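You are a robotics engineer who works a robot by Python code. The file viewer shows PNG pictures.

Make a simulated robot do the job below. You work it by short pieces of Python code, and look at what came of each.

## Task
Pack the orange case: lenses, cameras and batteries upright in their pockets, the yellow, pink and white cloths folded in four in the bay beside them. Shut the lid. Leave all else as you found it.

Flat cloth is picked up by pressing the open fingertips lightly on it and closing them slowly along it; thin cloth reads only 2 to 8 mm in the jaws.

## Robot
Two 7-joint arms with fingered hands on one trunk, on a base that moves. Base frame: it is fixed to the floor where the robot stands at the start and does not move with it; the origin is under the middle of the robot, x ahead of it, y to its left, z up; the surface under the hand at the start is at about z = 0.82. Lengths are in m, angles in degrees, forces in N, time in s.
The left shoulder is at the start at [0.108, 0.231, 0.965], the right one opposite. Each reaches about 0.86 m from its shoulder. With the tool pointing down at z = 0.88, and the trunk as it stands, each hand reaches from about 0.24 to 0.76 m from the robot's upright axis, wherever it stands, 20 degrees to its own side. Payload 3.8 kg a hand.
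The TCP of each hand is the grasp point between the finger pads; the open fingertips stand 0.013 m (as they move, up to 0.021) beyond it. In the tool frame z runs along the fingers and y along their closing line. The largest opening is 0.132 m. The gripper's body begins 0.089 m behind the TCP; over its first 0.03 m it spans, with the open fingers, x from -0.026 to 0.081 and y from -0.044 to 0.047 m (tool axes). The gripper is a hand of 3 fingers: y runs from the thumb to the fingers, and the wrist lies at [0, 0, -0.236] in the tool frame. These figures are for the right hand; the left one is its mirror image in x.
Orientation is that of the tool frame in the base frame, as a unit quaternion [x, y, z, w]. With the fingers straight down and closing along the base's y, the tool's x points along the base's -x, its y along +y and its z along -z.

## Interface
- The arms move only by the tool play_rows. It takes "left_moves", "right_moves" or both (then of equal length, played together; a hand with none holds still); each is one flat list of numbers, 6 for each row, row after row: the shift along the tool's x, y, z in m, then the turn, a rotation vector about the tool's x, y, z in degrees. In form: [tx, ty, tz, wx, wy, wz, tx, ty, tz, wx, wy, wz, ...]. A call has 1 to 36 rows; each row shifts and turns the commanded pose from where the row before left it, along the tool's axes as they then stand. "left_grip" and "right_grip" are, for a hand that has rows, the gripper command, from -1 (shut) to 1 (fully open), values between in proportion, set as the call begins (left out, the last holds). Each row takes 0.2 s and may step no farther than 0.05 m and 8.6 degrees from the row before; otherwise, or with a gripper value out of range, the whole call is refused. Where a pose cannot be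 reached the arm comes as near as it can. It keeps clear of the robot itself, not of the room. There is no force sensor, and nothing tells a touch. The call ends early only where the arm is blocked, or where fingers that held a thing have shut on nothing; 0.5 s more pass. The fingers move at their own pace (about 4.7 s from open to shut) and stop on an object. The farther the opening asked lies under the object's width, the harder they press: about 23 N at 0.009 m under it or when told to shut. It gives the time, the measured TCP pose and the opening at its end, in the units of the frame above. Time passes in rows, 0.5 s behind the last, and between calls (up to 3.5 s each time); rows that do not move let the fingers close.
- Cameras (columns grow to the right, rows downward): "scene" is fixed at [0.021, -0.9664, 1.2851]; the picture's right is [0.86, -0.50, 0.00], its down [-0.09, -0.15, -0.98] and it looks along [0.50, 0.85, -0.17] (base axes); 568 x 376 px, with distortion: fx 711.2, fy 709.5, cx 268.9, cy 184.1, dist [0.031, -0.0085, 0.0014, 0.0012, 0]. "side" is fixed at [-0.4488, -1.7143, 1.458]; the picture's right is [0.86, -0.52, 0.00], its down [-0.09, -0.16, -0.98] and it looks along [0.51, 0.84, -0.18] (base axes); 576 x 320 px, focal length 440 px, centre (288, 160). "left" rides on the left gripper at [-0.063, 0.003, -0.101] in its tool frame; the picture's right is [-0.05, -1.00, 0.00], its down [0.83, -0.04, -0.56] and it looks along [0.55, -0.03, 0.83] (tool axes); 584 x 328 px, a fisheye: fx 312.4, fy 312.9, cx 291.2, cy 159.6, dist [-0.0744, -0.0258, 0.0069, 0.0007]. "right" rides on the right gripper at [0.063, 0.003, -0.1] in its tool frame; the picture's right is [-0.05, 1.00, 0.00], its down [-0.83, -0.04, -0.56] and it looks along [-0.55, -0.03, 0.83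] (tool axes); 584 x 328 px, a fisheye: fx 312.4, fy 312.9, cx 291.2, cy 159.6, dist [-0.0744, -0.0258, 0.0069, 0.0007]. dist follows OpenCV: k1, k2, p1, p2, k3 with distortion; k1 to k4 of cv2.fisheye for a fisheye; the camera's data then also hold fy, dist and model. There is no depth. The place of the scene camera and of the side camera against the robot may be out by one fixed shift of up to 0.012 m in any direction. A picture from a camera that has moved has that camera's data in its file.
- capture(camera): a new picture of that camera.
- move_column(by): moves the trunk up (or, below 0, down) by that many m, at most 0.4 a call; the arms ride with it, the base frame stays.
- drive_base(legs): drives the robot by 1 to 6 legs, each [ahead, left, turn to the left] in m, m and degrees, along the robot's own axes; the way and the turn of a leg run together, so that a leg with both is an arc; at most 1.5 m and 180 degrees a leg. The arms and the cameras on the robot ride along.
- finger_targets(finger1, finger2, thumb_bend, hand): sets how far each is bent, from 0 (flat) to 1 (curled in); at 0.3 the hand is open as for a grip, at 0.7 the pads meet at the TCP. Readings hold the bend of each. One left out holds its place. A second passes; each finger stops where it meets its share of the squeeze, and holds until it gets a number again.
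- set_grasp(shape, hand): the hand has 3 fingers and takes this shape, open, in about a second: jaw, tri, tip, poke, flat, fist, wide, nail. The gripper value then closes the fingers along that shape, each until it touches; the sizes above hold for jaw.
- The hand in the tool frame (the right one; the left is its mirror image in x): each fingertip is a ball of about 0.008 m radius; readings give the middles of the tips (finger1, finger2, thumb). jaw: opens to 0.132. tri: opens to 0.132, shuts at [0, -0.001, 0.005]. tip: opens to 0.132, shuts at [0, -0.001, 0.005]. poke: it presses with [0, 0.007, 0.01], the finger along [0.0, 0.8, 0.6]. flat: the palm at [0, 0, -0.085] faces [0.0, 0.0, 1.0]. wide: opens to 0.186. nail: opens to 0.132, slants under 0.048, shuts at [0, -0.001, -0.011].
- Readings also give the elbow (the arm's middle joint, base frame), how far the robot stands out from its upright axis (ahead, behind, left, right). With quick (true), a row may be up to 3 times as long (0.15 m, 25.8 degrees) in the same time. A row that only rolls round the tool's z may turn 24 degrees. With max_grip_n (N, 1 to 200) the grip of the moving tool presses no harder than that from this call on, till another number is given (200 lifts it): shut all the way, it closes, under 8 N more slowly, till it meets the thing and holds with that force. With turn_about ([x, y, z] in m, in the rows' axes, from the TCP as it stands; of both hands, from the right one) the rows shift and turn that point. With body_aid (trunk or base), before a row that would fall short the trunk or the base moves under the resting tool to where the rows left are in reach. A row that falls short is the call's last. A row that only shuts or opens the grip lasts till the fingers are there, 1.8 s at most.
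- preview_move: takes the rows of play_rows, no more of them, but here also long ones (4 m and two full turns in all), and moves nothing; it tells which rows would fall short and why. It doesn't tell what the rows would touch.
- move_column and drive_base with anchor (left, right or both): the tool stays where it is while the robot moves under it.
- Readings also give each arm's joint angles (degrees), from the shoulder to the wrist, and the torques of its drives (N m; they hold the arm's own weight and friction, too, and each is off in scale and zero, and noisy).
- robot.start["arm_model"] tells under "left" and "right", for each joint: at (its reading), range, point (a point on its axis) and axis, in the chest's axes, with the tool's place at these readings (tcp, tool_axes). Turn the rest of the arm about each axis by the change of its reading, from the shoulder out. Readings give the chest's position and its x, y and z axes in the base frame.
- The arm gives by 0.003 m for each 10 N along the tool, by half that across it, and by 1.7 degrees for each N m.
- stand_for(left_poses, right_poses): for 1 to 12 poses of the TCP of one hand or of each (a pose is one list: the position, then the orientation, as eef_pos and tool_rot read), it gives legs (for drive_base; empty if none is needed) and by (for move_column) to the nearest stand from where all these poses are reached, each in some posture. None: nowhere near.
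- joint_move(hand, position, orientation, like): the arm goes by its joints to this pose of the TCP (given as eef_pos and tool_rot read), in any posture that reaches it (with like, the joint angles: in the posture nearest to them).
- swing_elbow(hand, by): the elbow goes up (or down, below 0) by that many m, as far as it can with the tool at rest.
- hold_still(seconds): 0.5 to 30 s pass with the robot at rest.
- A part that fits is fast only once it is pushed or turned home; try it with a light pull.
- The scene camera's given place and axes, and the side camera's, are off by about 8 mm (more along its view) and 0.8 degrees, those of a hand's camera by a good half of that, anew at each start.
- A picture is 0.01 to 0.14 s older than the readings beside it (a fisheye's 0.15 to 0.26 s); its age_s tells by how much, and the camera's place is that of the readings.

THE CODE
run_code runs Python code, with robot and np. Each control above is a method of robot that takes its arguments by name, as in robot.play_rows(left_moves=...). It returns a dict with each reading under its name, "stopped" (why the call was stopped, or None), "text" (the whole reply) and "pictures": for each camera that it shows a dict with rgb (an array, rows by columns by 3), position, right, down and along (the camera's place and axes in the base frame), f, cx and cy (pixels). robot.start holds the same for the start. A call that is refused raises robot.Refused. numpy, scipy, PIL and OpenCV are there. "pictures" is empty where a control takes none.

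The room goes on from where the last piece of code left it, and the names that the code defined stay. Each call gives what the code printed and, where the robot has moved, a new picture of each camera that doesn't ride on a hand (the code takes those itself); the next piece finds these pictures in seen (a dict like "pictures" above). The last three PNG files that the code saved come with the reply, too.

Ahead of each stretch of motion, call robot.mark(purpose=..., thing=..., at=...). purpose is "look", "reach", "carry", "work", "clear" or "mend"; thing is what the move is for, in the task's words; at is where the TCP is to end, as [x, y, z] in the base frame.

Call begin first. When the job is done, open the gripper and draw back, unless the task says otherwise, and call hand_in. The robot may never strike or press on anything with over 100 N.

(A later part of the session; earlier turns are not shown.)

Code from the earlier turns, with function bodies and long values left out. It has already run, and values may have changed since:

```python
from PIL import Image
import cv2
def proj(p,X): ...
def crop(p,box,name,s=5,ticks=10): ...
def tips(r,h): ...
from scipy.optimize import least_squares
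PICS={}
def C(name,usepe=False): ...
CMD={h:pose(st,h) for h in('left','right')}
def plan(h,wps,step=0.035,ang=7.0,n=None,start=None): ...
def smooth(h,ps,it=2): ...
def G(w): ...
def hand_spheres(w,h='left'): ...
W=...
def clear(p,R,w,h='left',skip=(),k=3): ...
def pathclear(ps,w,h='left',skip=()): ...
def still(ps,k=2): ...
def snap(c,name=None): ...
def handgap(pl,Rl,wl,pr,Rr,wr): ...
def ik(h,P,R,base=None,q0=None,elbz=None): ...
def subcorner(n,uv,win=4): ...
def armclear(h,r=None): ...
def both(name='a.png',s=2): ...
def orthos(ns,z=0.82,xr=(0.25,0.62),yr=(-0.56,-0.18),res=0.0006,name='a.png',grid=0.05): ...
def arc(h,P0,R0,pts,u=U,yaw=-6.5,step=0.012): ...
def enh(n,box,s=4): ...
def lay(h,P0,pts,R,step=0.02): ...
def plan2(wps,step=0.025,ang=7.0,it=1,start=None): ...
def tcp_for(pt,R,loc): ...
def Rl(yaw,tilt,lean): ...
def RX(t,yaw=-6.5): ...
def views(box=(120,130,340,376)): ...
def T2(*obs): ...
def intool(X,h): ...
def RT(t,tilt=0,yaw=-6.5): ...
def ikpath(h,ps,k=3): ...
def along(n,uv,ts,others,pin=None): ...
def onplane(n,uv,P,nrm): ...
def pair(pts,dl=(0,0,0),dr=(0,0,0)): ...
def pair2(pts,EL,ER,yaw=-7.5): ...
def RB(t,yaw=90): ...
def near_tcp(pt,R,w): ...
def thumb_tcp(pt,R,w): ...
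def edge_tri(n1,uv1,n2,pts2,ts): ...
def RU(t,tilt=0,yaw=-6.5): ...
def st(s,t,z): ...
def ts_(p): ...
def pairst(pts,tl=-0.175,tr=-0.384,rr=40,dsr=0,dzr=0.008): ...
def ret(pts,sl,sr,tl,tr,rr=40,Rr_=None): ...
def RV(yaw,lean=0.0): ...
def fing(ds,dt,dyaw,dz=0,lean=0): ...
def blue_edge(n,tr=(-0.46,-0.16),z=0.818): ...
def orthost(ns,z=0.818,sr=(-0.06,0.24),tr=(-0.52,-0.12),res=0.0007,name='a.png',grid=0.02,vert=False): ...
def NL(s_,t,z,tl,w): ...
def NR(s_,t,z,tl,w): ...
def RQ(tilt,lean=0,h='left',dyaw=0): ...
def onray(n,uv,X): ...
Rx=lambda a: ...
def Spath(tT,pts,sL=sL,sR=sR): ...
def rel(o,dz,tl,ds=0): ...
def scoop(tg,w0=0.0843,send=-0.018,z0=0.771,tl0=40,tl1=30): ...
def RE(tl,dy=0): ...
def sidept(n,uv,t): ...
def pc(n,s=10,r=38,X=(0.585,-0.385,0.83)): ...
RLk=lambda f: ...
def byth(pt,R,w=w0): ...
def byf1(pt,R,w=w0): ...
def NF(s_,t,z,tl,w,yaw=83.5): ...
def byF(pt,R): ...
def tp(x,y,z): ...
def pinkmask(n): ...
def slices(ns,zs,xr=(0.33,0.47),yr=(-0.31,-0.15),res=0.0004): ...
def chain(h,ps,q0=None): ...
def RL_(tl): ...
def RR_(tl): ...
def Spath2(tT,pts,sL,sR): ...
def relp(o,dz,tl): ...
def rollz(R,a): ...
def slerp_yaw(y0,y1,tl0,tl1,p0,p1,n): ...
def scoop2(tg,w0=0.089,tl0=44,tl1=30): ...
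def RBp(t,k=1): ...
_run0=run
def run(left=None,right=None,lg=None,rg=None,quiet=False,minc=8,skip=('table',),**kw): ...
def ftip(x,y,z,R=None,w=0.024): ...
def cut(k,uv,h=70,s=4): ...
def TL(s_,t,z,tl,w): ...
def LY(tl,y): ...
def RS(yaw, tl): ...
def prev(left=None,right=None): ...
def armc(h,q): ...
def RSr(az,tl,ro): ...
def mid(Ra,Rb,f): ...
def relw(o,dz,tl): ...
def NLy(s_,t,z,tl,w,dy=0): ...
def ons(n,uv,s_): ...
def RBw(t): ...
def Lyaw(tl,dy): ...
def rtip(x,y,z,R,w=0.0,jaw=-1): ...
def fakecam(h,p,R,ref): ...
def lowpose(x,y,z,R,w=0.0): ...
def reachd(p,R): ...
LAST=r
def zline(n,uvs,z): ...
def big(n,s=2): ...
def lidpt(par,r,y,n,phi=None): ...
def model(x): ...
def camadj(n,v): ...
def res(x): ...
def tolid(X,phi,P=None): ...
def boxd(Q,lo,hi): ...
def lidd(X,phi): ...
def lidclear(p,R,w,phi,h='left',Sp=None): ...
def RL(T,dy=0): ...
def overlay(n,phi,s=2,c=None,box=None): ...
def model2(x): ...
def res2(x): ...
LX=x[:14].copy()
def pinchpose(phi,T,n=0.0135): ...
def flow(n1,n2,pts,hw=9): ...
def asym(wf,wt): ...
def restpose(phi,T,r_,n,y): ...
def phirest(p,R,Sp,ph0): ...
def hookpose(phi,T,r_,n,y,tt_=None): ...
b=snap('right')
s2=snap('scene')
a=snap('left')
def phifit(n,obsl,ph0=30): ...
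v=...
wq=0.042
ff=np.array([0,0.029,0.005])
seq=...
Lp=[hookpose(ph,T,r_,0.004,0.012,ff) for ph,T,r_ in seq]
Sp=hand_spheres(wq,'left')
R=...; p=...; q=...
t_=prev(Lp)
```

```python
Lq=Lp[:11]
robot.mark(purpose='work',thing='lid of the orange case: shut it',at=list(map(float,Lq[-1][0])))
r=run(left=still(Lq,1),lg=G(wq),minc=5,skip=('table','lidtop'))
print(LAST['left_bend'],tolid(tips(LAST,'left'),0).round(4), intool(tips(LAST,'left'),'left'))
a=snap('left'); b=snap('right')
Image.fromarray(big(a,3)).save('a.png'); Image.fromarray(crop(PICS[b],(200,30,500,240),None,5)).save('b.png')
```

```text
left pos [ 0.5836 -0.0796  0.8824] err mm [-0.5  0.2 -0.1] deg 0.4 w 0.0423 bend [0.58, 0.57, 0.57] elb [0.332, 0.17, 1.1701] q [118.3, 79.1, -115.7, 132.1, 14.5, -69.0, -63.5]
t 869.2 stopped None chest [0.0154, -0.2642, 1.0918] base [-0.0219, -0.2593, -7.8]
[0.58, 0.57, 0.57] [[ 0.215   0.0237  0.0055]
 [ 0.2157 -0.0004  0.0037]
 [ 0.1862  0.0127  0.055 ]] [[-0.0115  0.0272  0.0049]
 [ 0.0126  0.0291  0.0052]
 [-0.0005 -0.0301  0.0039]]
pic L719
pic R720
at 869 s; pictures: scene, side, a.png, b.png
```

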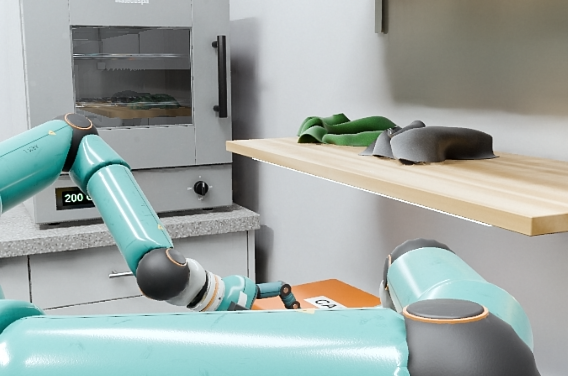

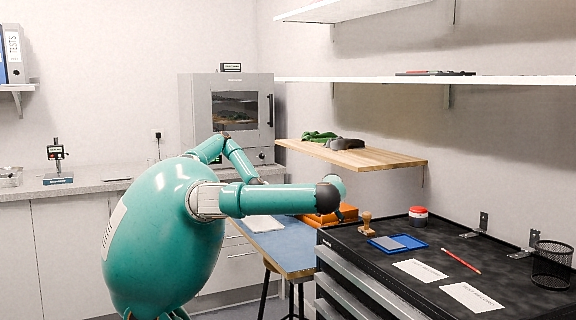

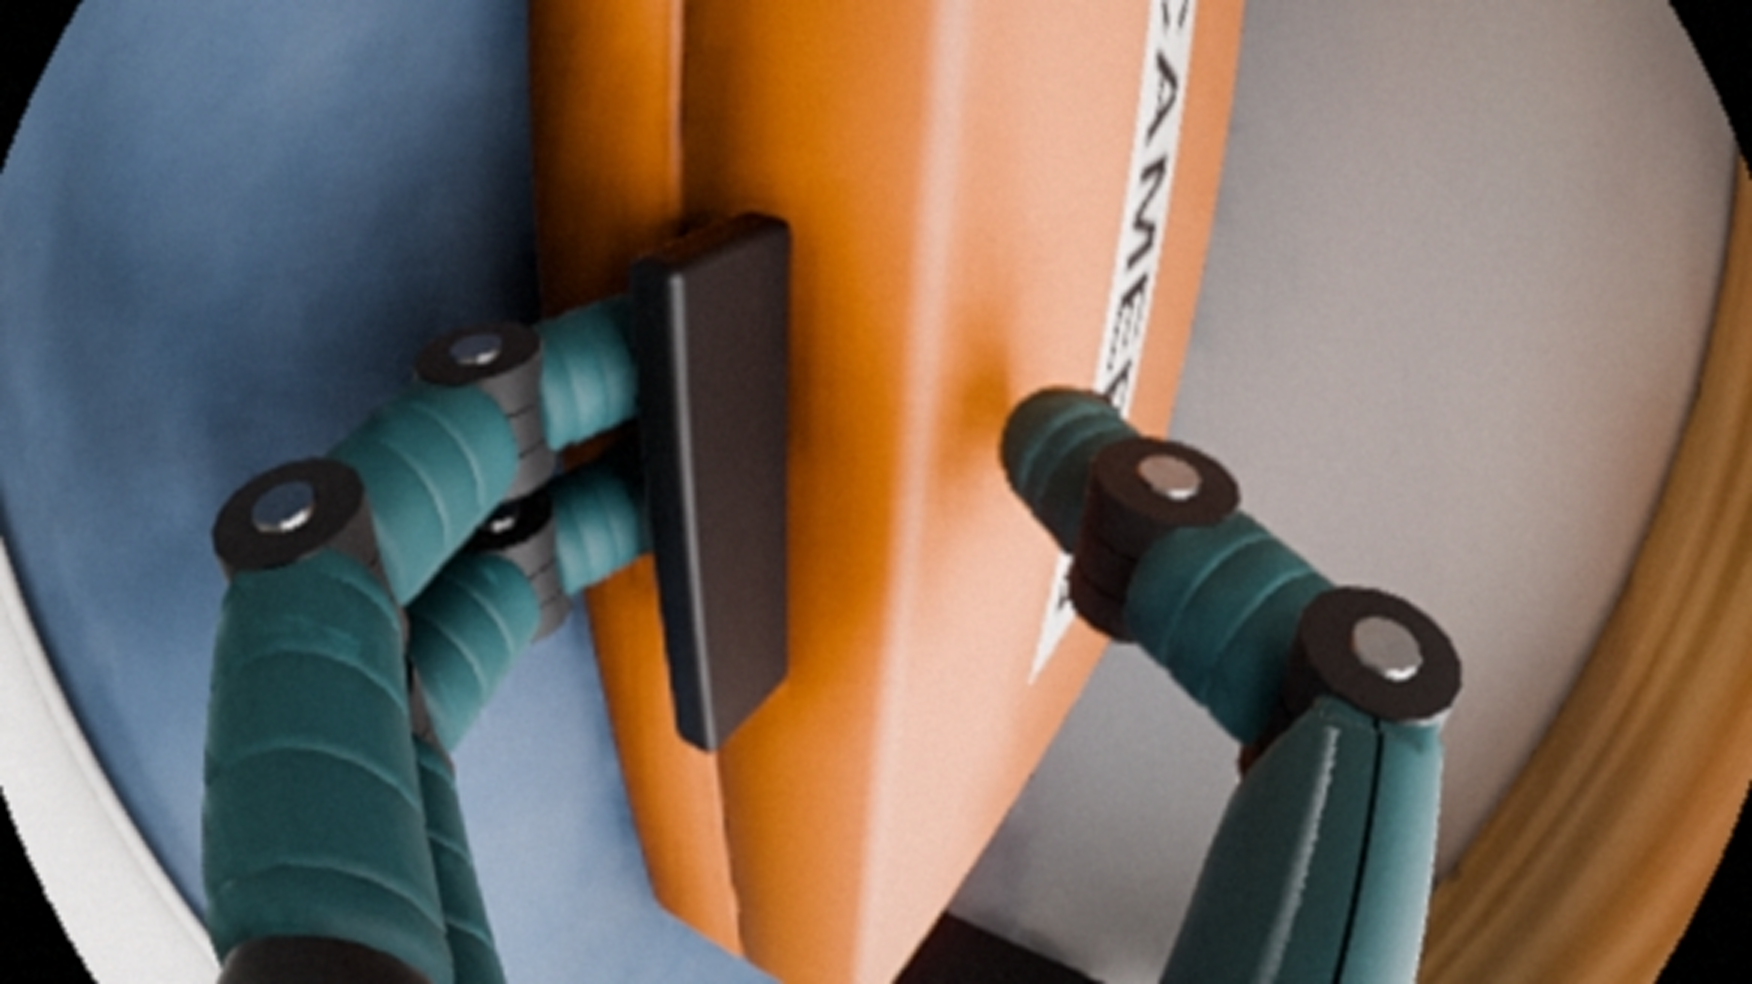

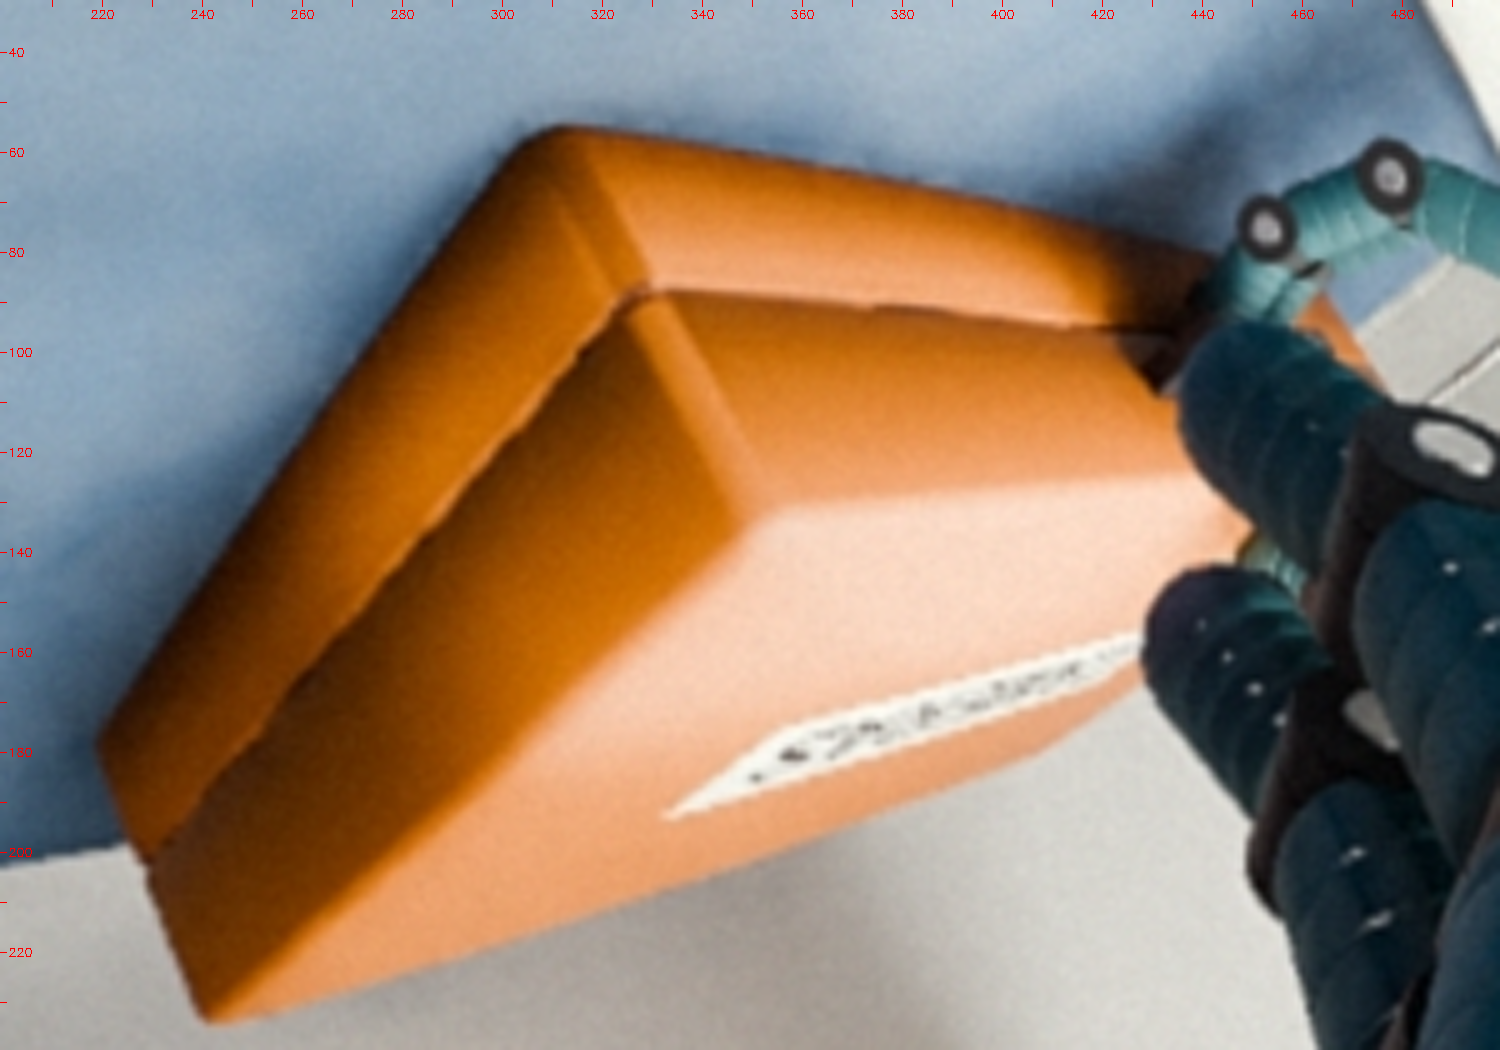

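```python
p,R=CMD['left']
Lq=[(p+np.array([-0.0005,0,-d]),R) for d in (0.004,0.008,0.0105)]
print(pathclear(Lq,wq,'left'))
robot.mark(purpose='work',thing='lid of the orange case: press it home',at=list(map(float,Lq[-1][0])))
t0=LAST['left_joint torques']
r=run(left=still(Lq,1),lg=G(wq),minc=5,skip=('table','lidtop'))
print(LAST['left_bend'],tolid(tips(LAST,'left'),0).round(4), t0, LAST['left_joint torques'])
a=snap('left'); b=snap('right')
Image.fromarray(big(a,3)).save('a.png'); Image.fromarray(crop(PICS[b],(200,30,500,240),None,5)).save('b.png')
print(flow('R720',b,[(312,56),(221,179),(328,88),(350,132),(334,193),(242,233),(356,178)],7))
```

```text
[('wallF', 6.6), ('items', 14.5), ('foam', 14.7), ('table', 16.4)]
left pos [ 0.5833 -0.0798  0.8734] err mm [-0.3 -0.   1.4] deg 0.8 w 0.0445 bend [0.57, 0.57, 0.56] elb [0.3359, 0.165, 1.1671] q [117.9, 77.8, -117.4, 131.5, 12.4, -69.3, -61.4]
t 870.4 stopped None chest [0.0149, -0.2642, 1.0922] base [-0.0219, -0.2593, -7.8]
[0.57, 0.57, 0.56] [[ 0.2155  0.0241 -0.0051]
 [ 0.2158 -0.0007 -0.0054]
 [ 0.1862  0.0123  0.0478]] [15.34, 1.9, 5.6, -1.08, -0.55, -0.24, -0.06] [12.8, 1.9, 4.59, -0.15, -0.04, 0.0, -0.07]
pic L721
pic R722
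[[-1.5, 0.5], [0.800000011920929, -1.2000000476837158], [-0.6000000238418579, 1.0], [-3.0, -0.5], [43.20000076293945, -4.400000095367432], [-0.5, -1.399999976158142], [-0.8999999761581421, -0.10000000149011612]]
at 870 s; pictures: scene, side, a.png, b.png
```

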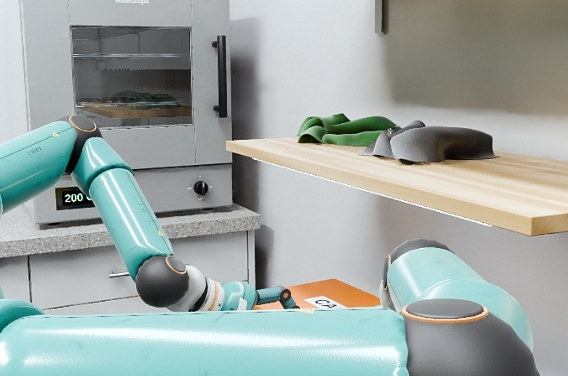

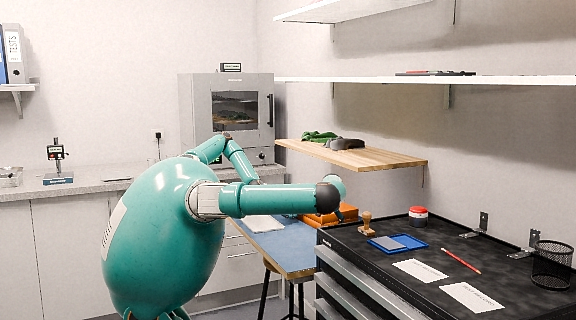

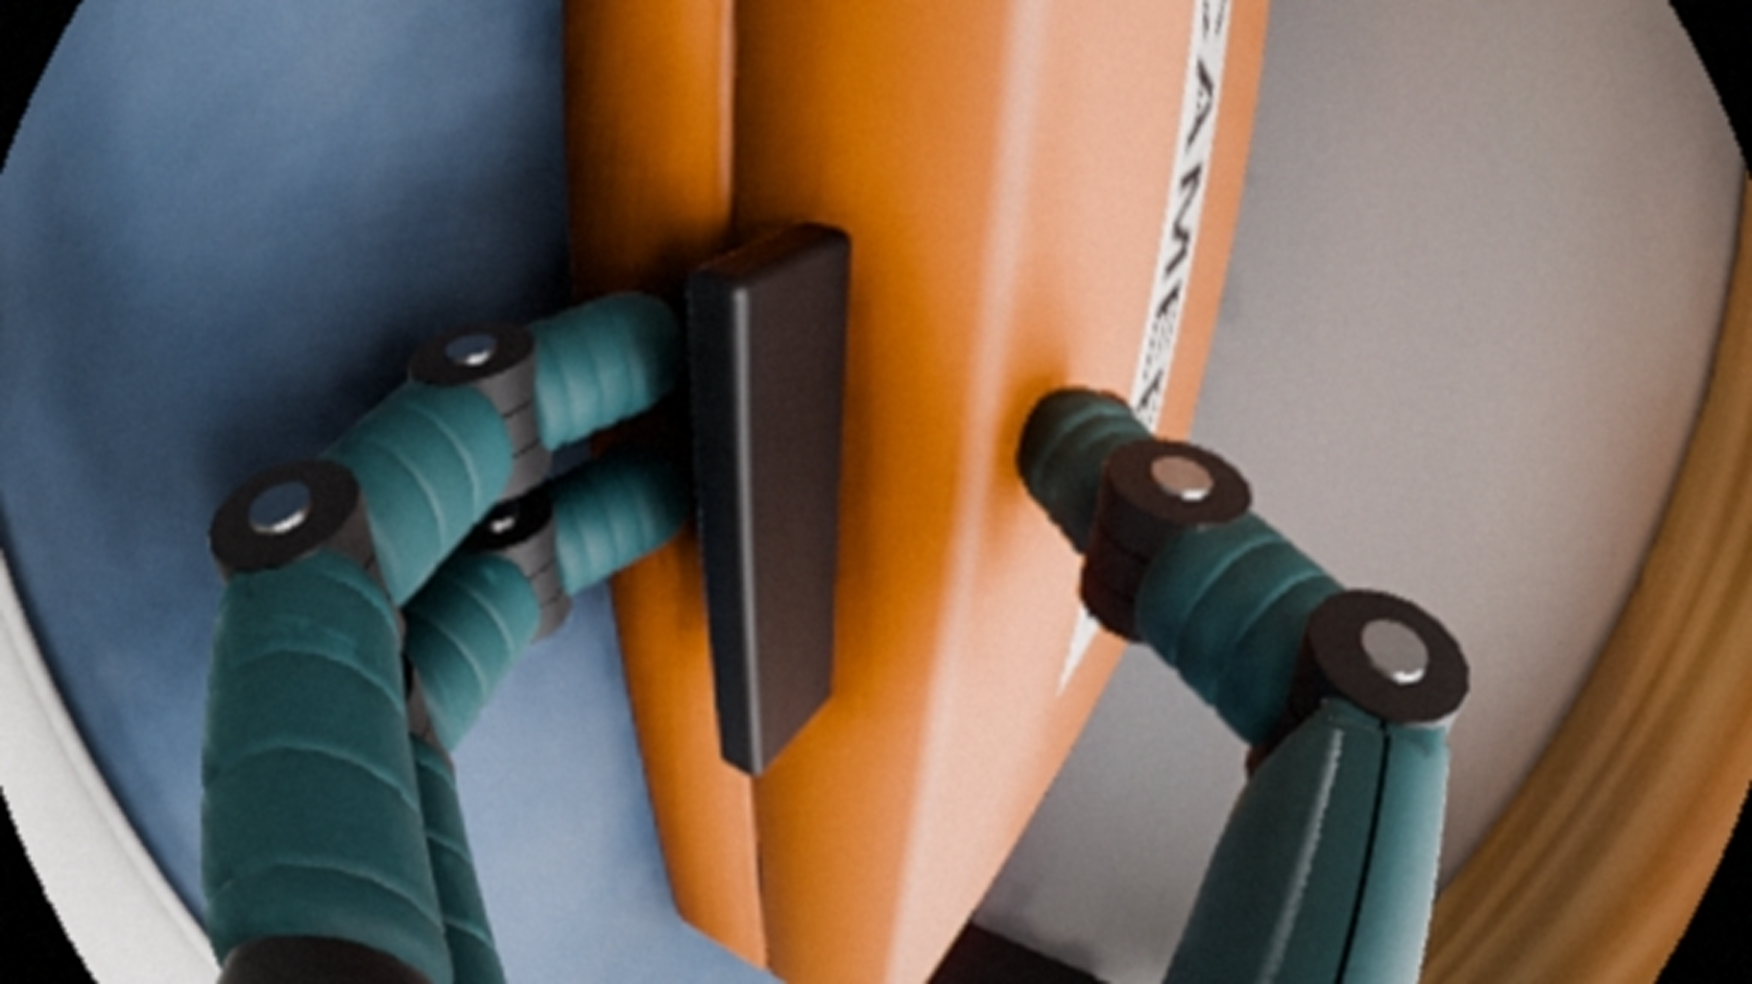

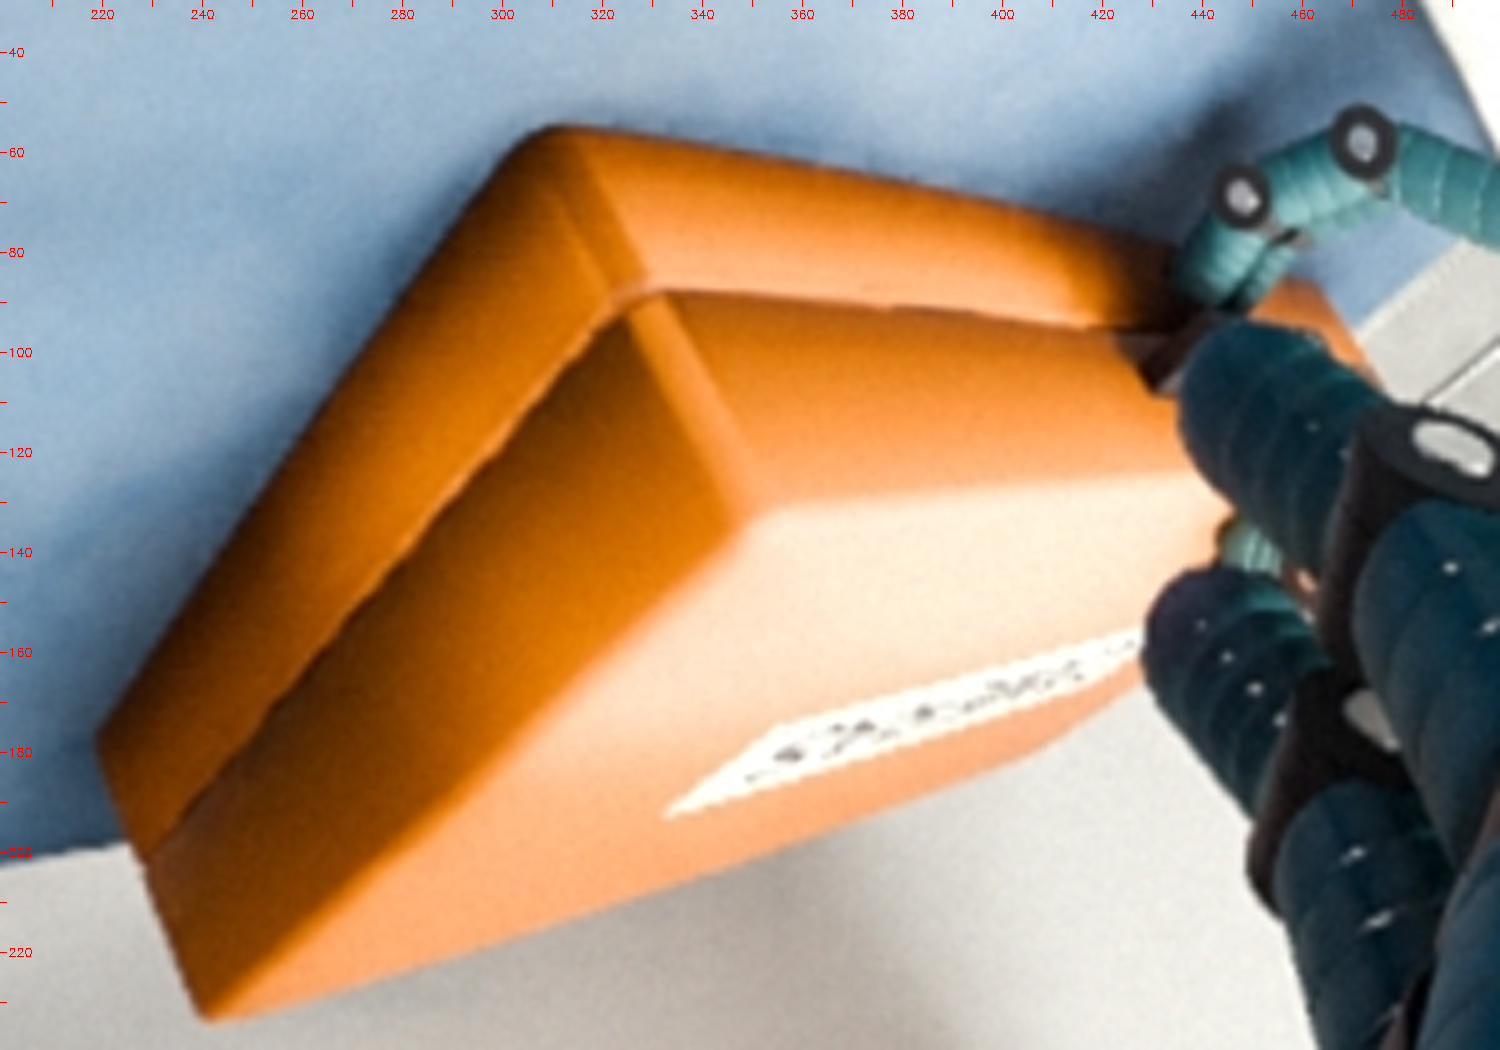

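```python
W['lidshut']={'c':(0.686,-0.094),'s':(0.205,0.362),'yaw':-1.4,'z':(0.85,0.892)}; W['tab']={'c':(0.575,-0.0915),'s':(0.024,0.08),'yaw':-1.4,'z':(0.862,0.872)}
for k in ('lidtop','lidL','lidR','lidbot'): W.pop(k,None)
R0=CMD['left'][1]
Lp=[(np.array(p_),RL(T)) for p_,T in [((0.582,-0.080,0.8765),58.5),((0.573,-0.080,0.879),58),((0.558,-0.080,0.883),56),((0.542,-0.079,0.893),53),((0.527,-0.076,0.910),49),((0.514,-0.070,0.931),45),((0.502,-0.063,0.952),41),((0.492,-0.056,0.970),37),((0.485,-0.050,0.983),34),((0.482,-0.047,0.988),33)]]
Rp=smooth('right',plan('right',[((0.455,-0.385,0.975),RQ(27,14,'right',24))],n=len(Lp)),1)
q=None; ql=None
for i,((p,R),(pr,Rr)) in enumerate(zip(Lp,Rp)):
    w=min(0.132,0.0445+0.0056*(i+1)); q,e,el=ik('right',pr,Rr,q0=q); ql,e2,_=ik('left',p,R,q0=ql)
    print(clear(p,R,w,'left',(),3),ql[3],e2,'|',clear(pr,Rr,0.132,'right',(),1),armc('right',q),e,round(handgap(p,R,0.132,pr,Rr,0.132),3))
print(prev(Lp,Rp)[:200])
```

```text
[('lidshut', 2.6), ('tab', 7.9), ('wallF', 10.3)] 132.0 0.0 | [('shelf', 40.3)] {'shelf': 0.038, 'stamp': 0.08} 0.0 0.144
[('lidshut', 7.3), ('tab', 8.8), ('table', 19.9)] 134.0 0.0 | [('shelf', 44.5)] {'shelf': 0.04, 'stamp': 0.086} 0.0 0.147
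[('lidshut', 12.8), ('tab', 18.6), ('table', 22.2)] 136.0 0.0 | [('shelf', 50.1)] {'shelf': 0.046, 'stamp': 0.094} 0.0 0.151
[('lidshut', 26.5), ('tray', 26.8), ('table', 30.9)] 139.0 0.0 | [('shelf', 56.9)] {'shelf': 0.054} 0.0 0.156
[('tray', 39.2), ('lidshut', 46.7), ('table', 47.3)] 141.0 0.0 | [('shelf', 62.3)] {'shelf': 0.062} 0.0 0.162
[('tray', 56.2), ('table', 68.2), ('lidshut', 69.3)] 142.0 0.0 | [('shelf', 67.7)] {'shelf': 0.071} 0.0 0.173
[('tray', 77.5), ('table', 89.5), ('lidshut', 91.0)] 142.0 0.0 | [('shelf', 72.6)] {'shelf': 0.077} 0.0 0.187
[('tray', 96.3), ('table', 108.3), ('lidshut', 108.8)] 141.0 0.0 | [('shelf', 73.2)] {'shelf': 0.087} 0.0 0.201
[('shelf', 105.6), ('tray', 109.8), ('strip', 114.0)] 139.0 0.0 | [('shelf', 75.1)] {'shelf': 0.093} 0.0 0.213
[('shelf', 103.8), ('strip', 113.0), ('tray', 114.1)] 139.0 0.0 | [('shelf', 78.0)] {} 0.0 0.219
every row is in reach
left fingertips at the last pose, as now bent (base frame): [[0.46, -0.034, 0.968], [0.459, -0.058, 0.968], [0.51, -0.048, 1.002]]
right fingertips at the last pose, as now bent
at 870 s; pictures: scene, side
```

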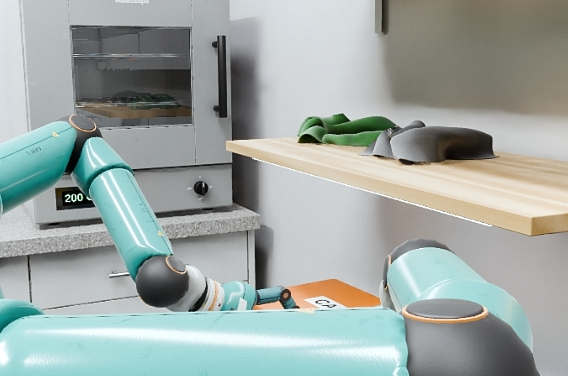

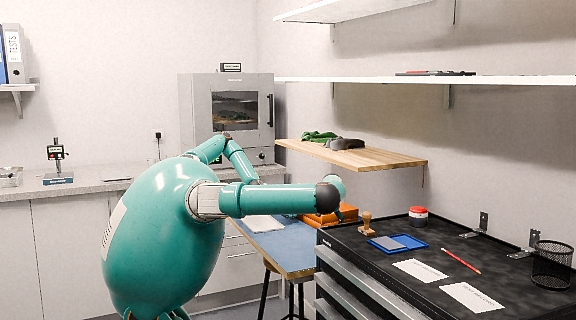

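```python
robot.mark(purpose='clear',thing='orange case',at=list(map(float,Lp[-1][0])))
r=_run0(still(Lp,4),still(Rp,4),1.0,1.0)
print(armclear('left'),armclear('right'))
a=snap('left'); b=snap('right'); d=snap('side'); s2=snap('scene')
Image.fromarray(np.vstack([big(a),big(b)])).save('a.png')
first={c:[n for n in PICS if PICS[n].get('cam')==c][0] for c in ('side','scene')}; print(first)
Image.fromarray(np.vstack([cv2.resize(robot.start['pictures']['side']['rgb'].astype(np.uint8),None,fx=2.5,fy=2.5,interpolation=cv2.INTER_CUBIC),big(d,2.5)])).save('b.png')
Image.fromarray(np.vstack([cv2.resize(robot.start['pictures']['scene']['rgb'].astype(np.uint8),None,fx=2,fy=2,interpolation=cv2.INTER_CUBIC),big(s2,2)])).save('c.png')
```

```text
left pos [ 0.4808 -0.047   0.9878] err mm [-1.2  0.  -0.2] deg 0.2 w 0.1318 bend [0.3, 0.3, 0.3] elb [0.233, 0.2279, 1.222] q [145.2, 99.3, -108.3, 139.2, 76.7, -71.7, -102.0]
right pos [ 0.4546 -0.3847  0.975 ] err mm [-0.4  0.3  0. ] deg 0.4 w 0.1318 bend [0.3, 0.3, 0.3] elb [0.2362, -0.74, 1.179] q [116.9, 72.4, -76.2, 118.0, 100.8, -58.9, -46.0]
t 873.3 stopped None chest [0.0153, -0.2642, 1.0924] base [-0.0219, -0.2593, -7.8]
{} {}
pic L723
pic R724
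pic D725
pic S726
{'side': 'D0', 'scene': 'S0'}
at 873 s; pictures: scene, side, a.png, b.png, c.png
```

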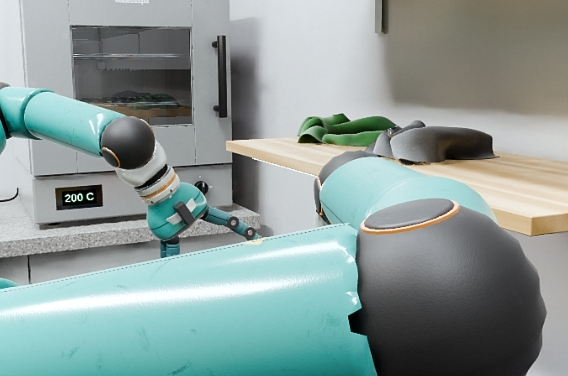

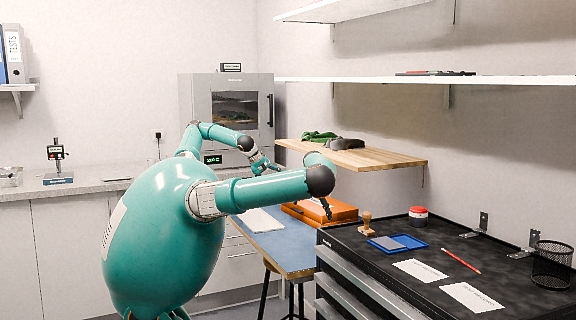

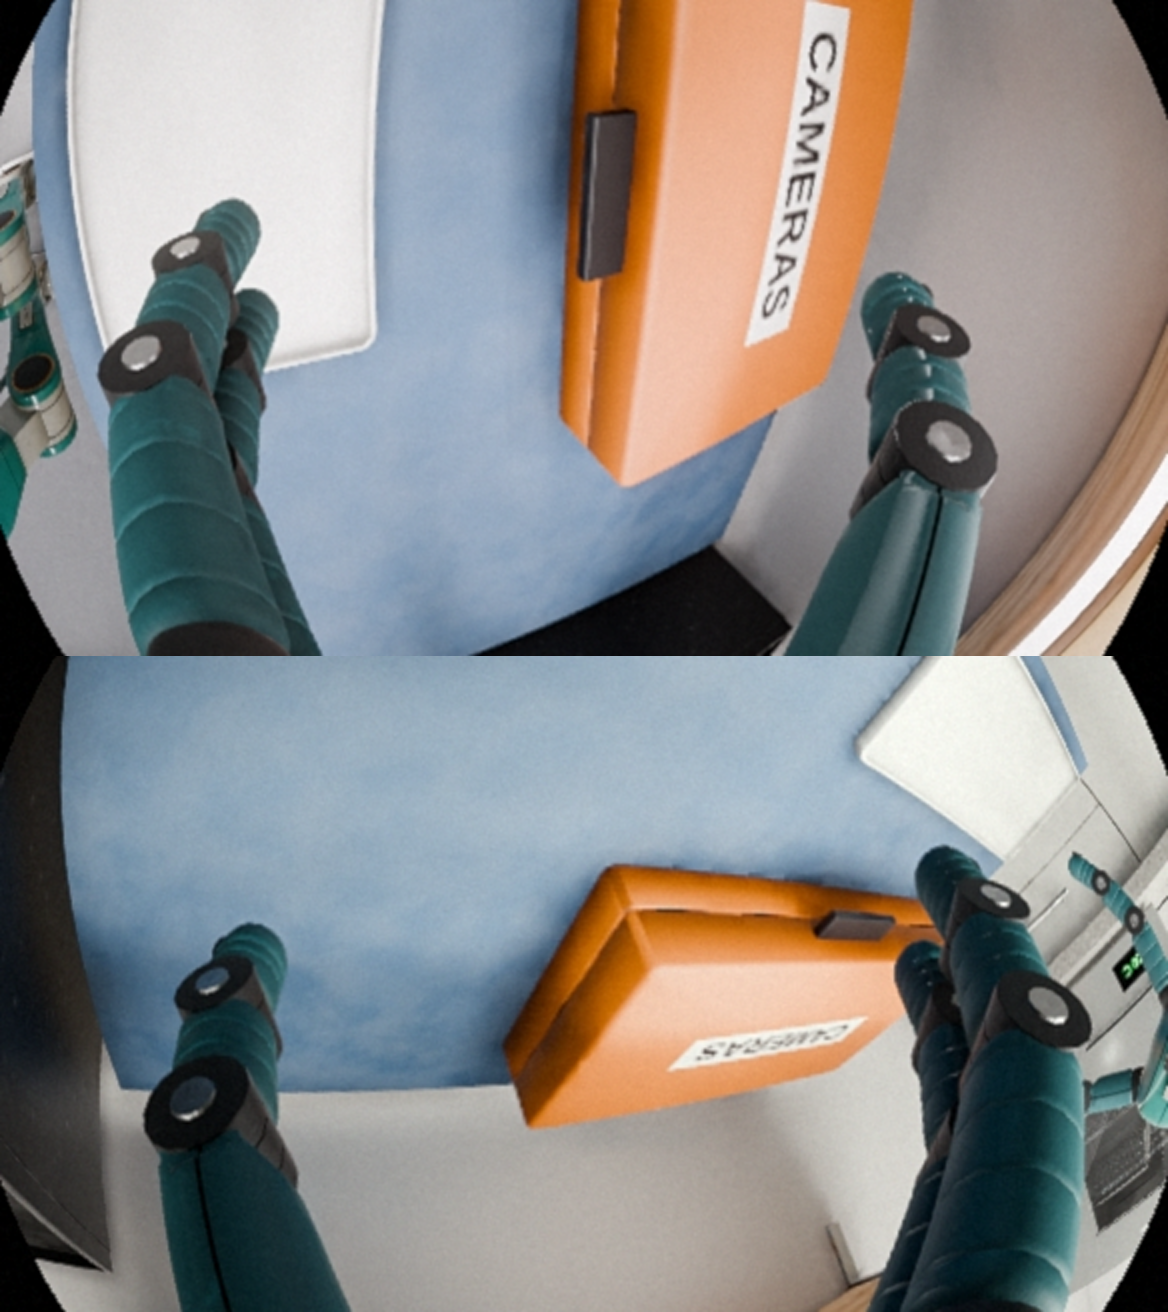

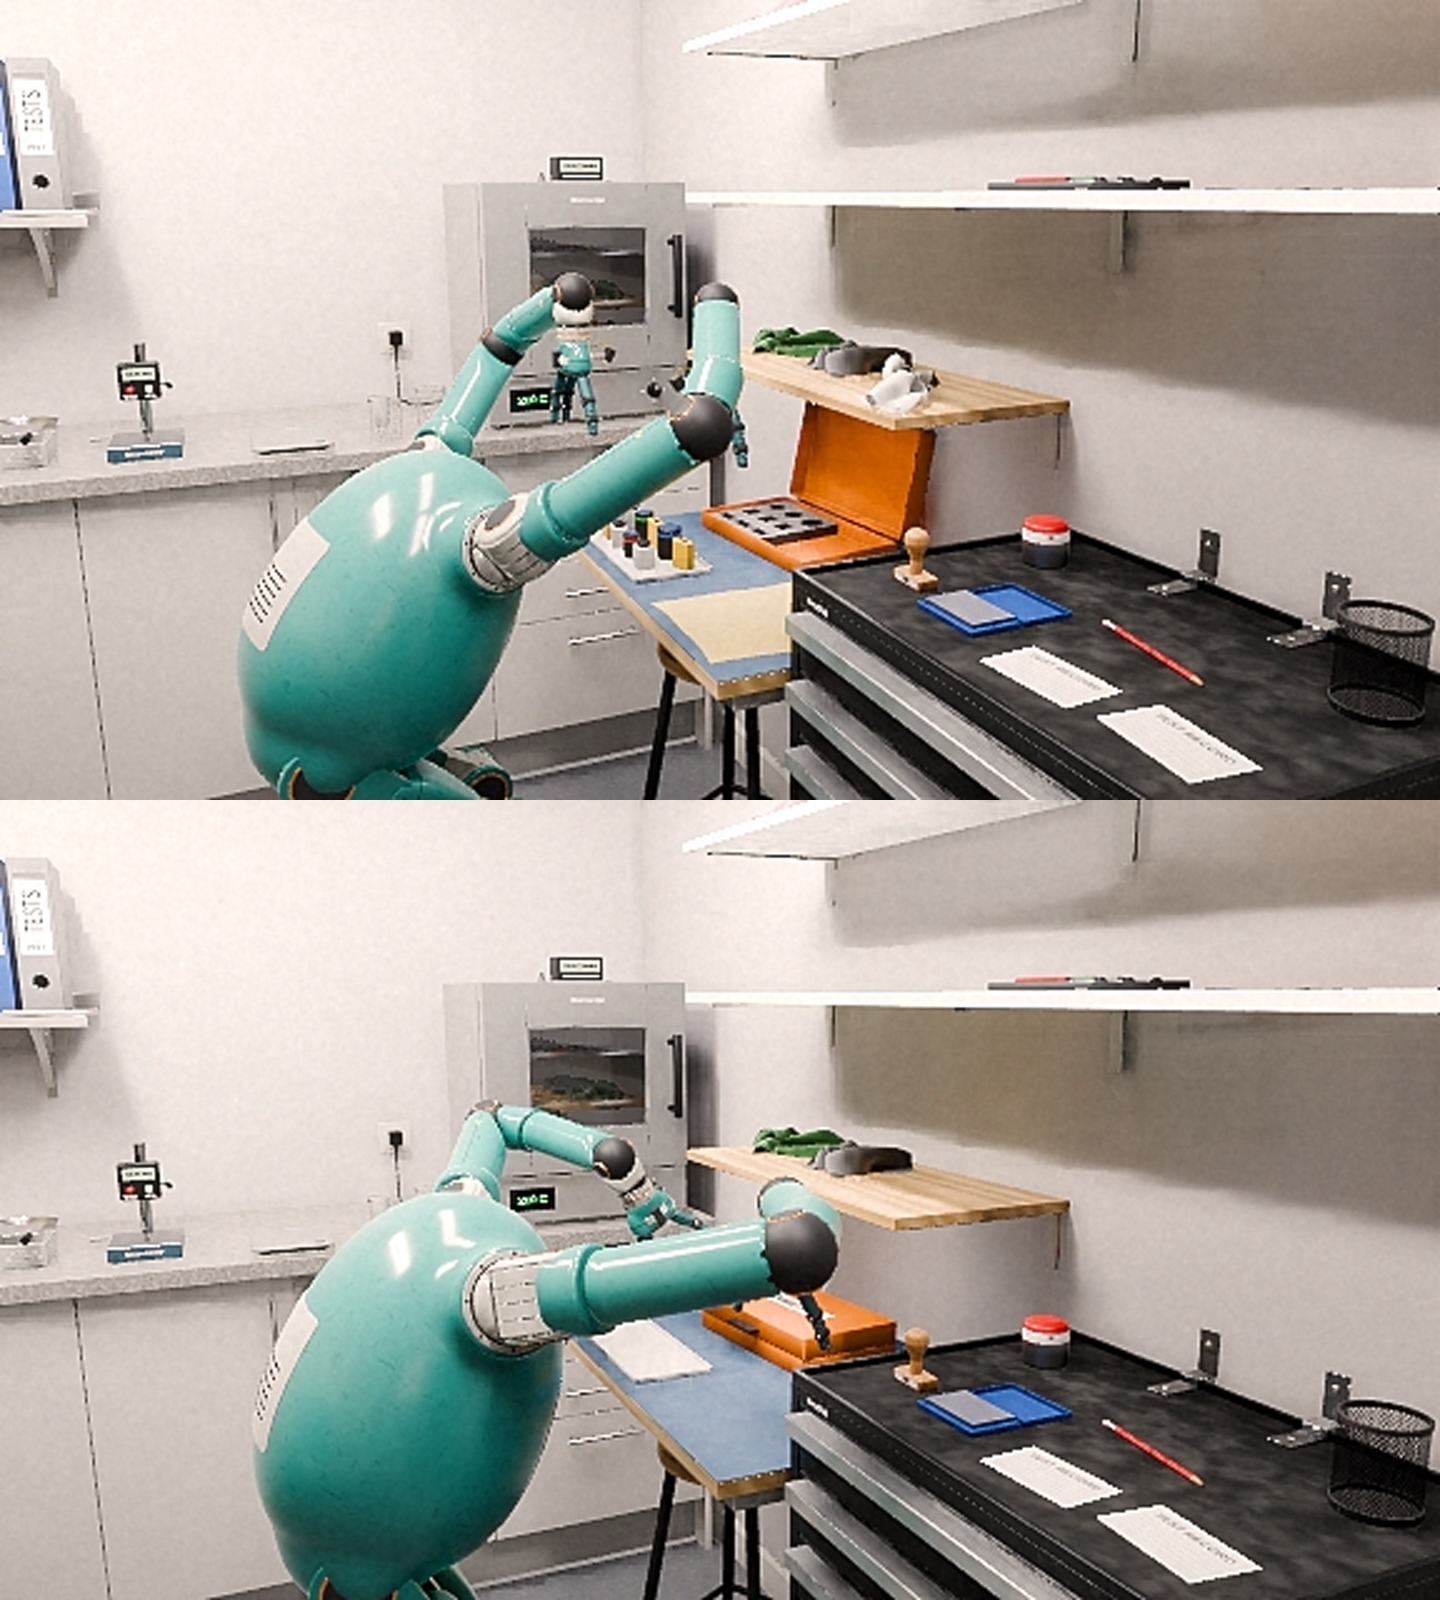

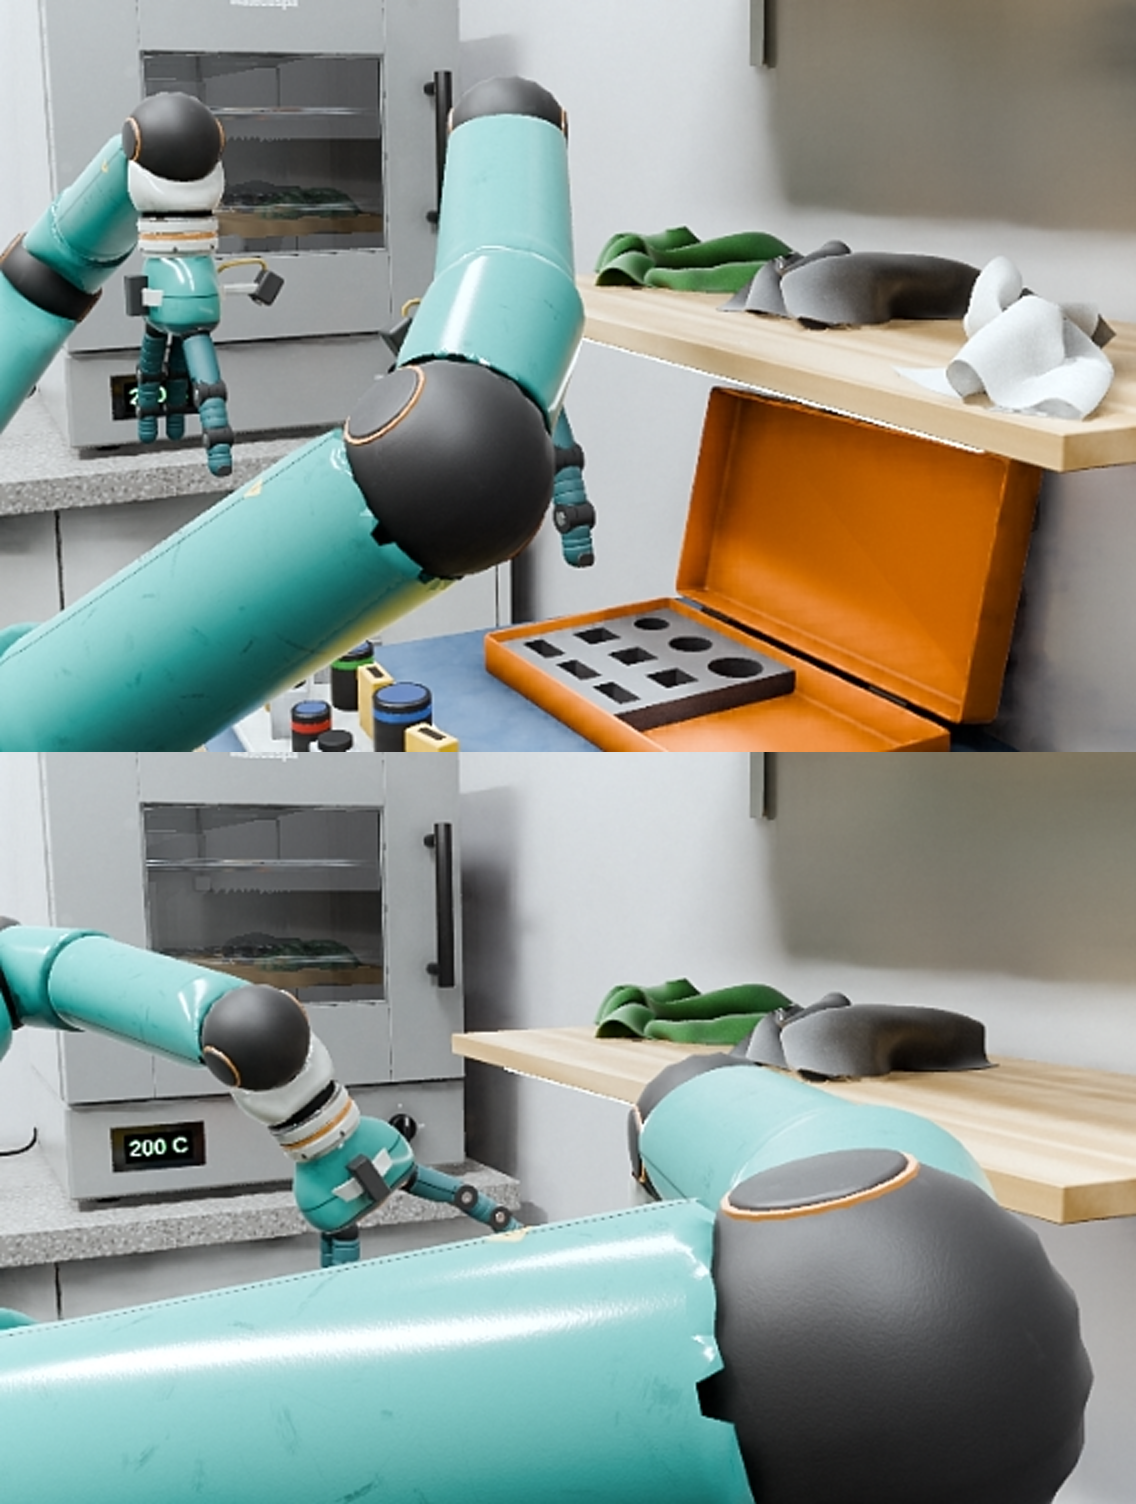

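```python
Image.fromarray(np.hstack([crop(PICS['L723'],(270,0,350,250),None,4),np.vstack([crop(PICS['R724'],(245,95,480,220),None,4),crop(PICS['R724'],(290,100,384,150),None,10)])])).save('a.png')
phifit('L723',[('tlb',(298.5,57.5)),('trb',(294.5,140.5)),('blb',(318,55.5))],0)
phifit('L721',[('tlb',(246.5,95.5)),('trb',(252.5,258)),('blb',(283,78))],0)
```

```text
L723 [ 0.5 -1.5  1.4] [-0.5  0.2 -1.3  0.   1.6 -0.1 -0.5  0.5]
L721 [-0.  -1.   0.2] [-0.9  0.6  0.1 -0.2  1.  -0.5 -0.3  0.1]
at 873 s; pictures: a.png
```

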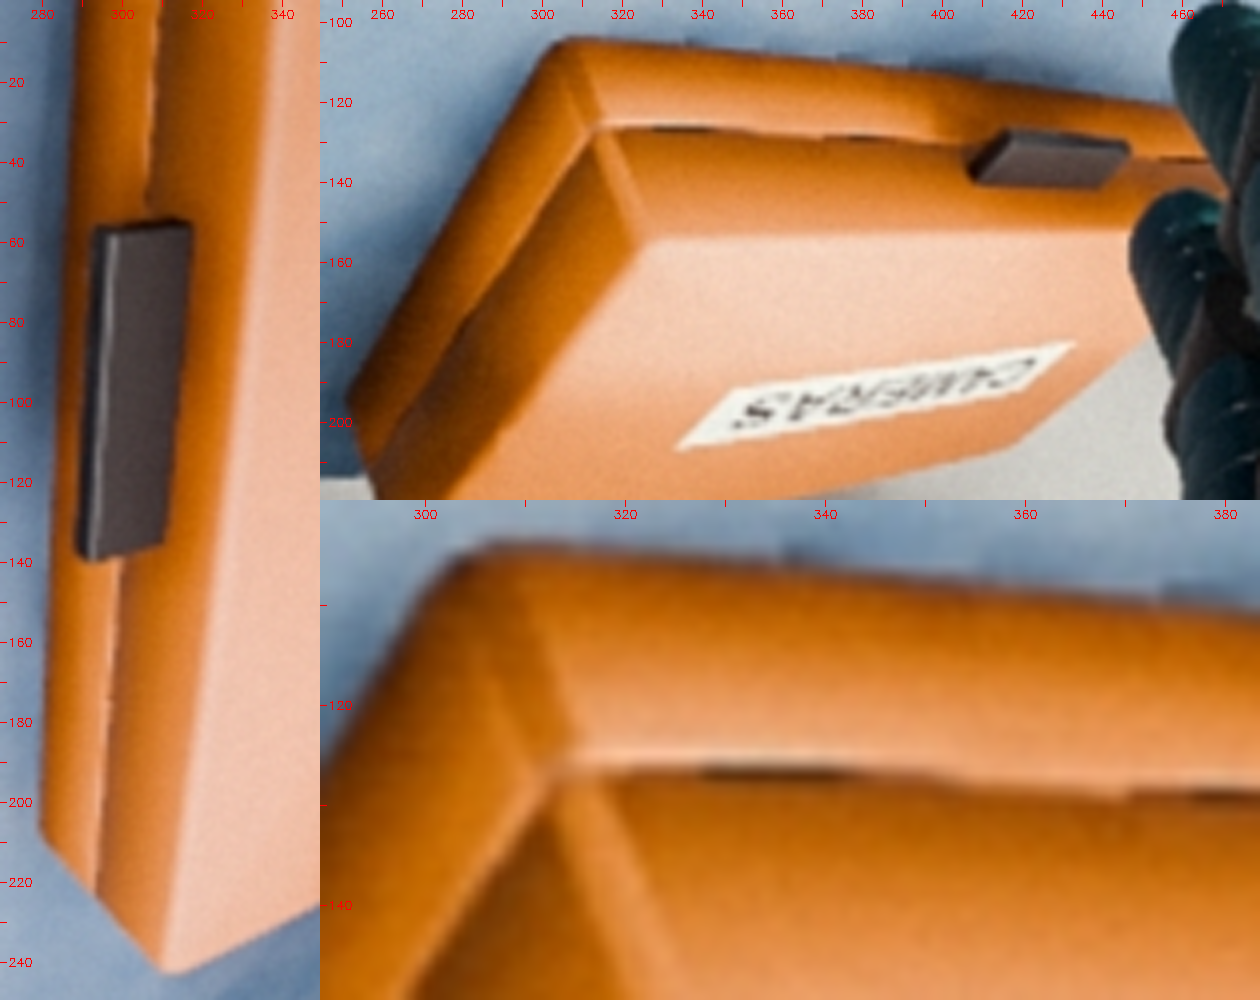

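Request:
hand_in()

```text
Handed in.
```

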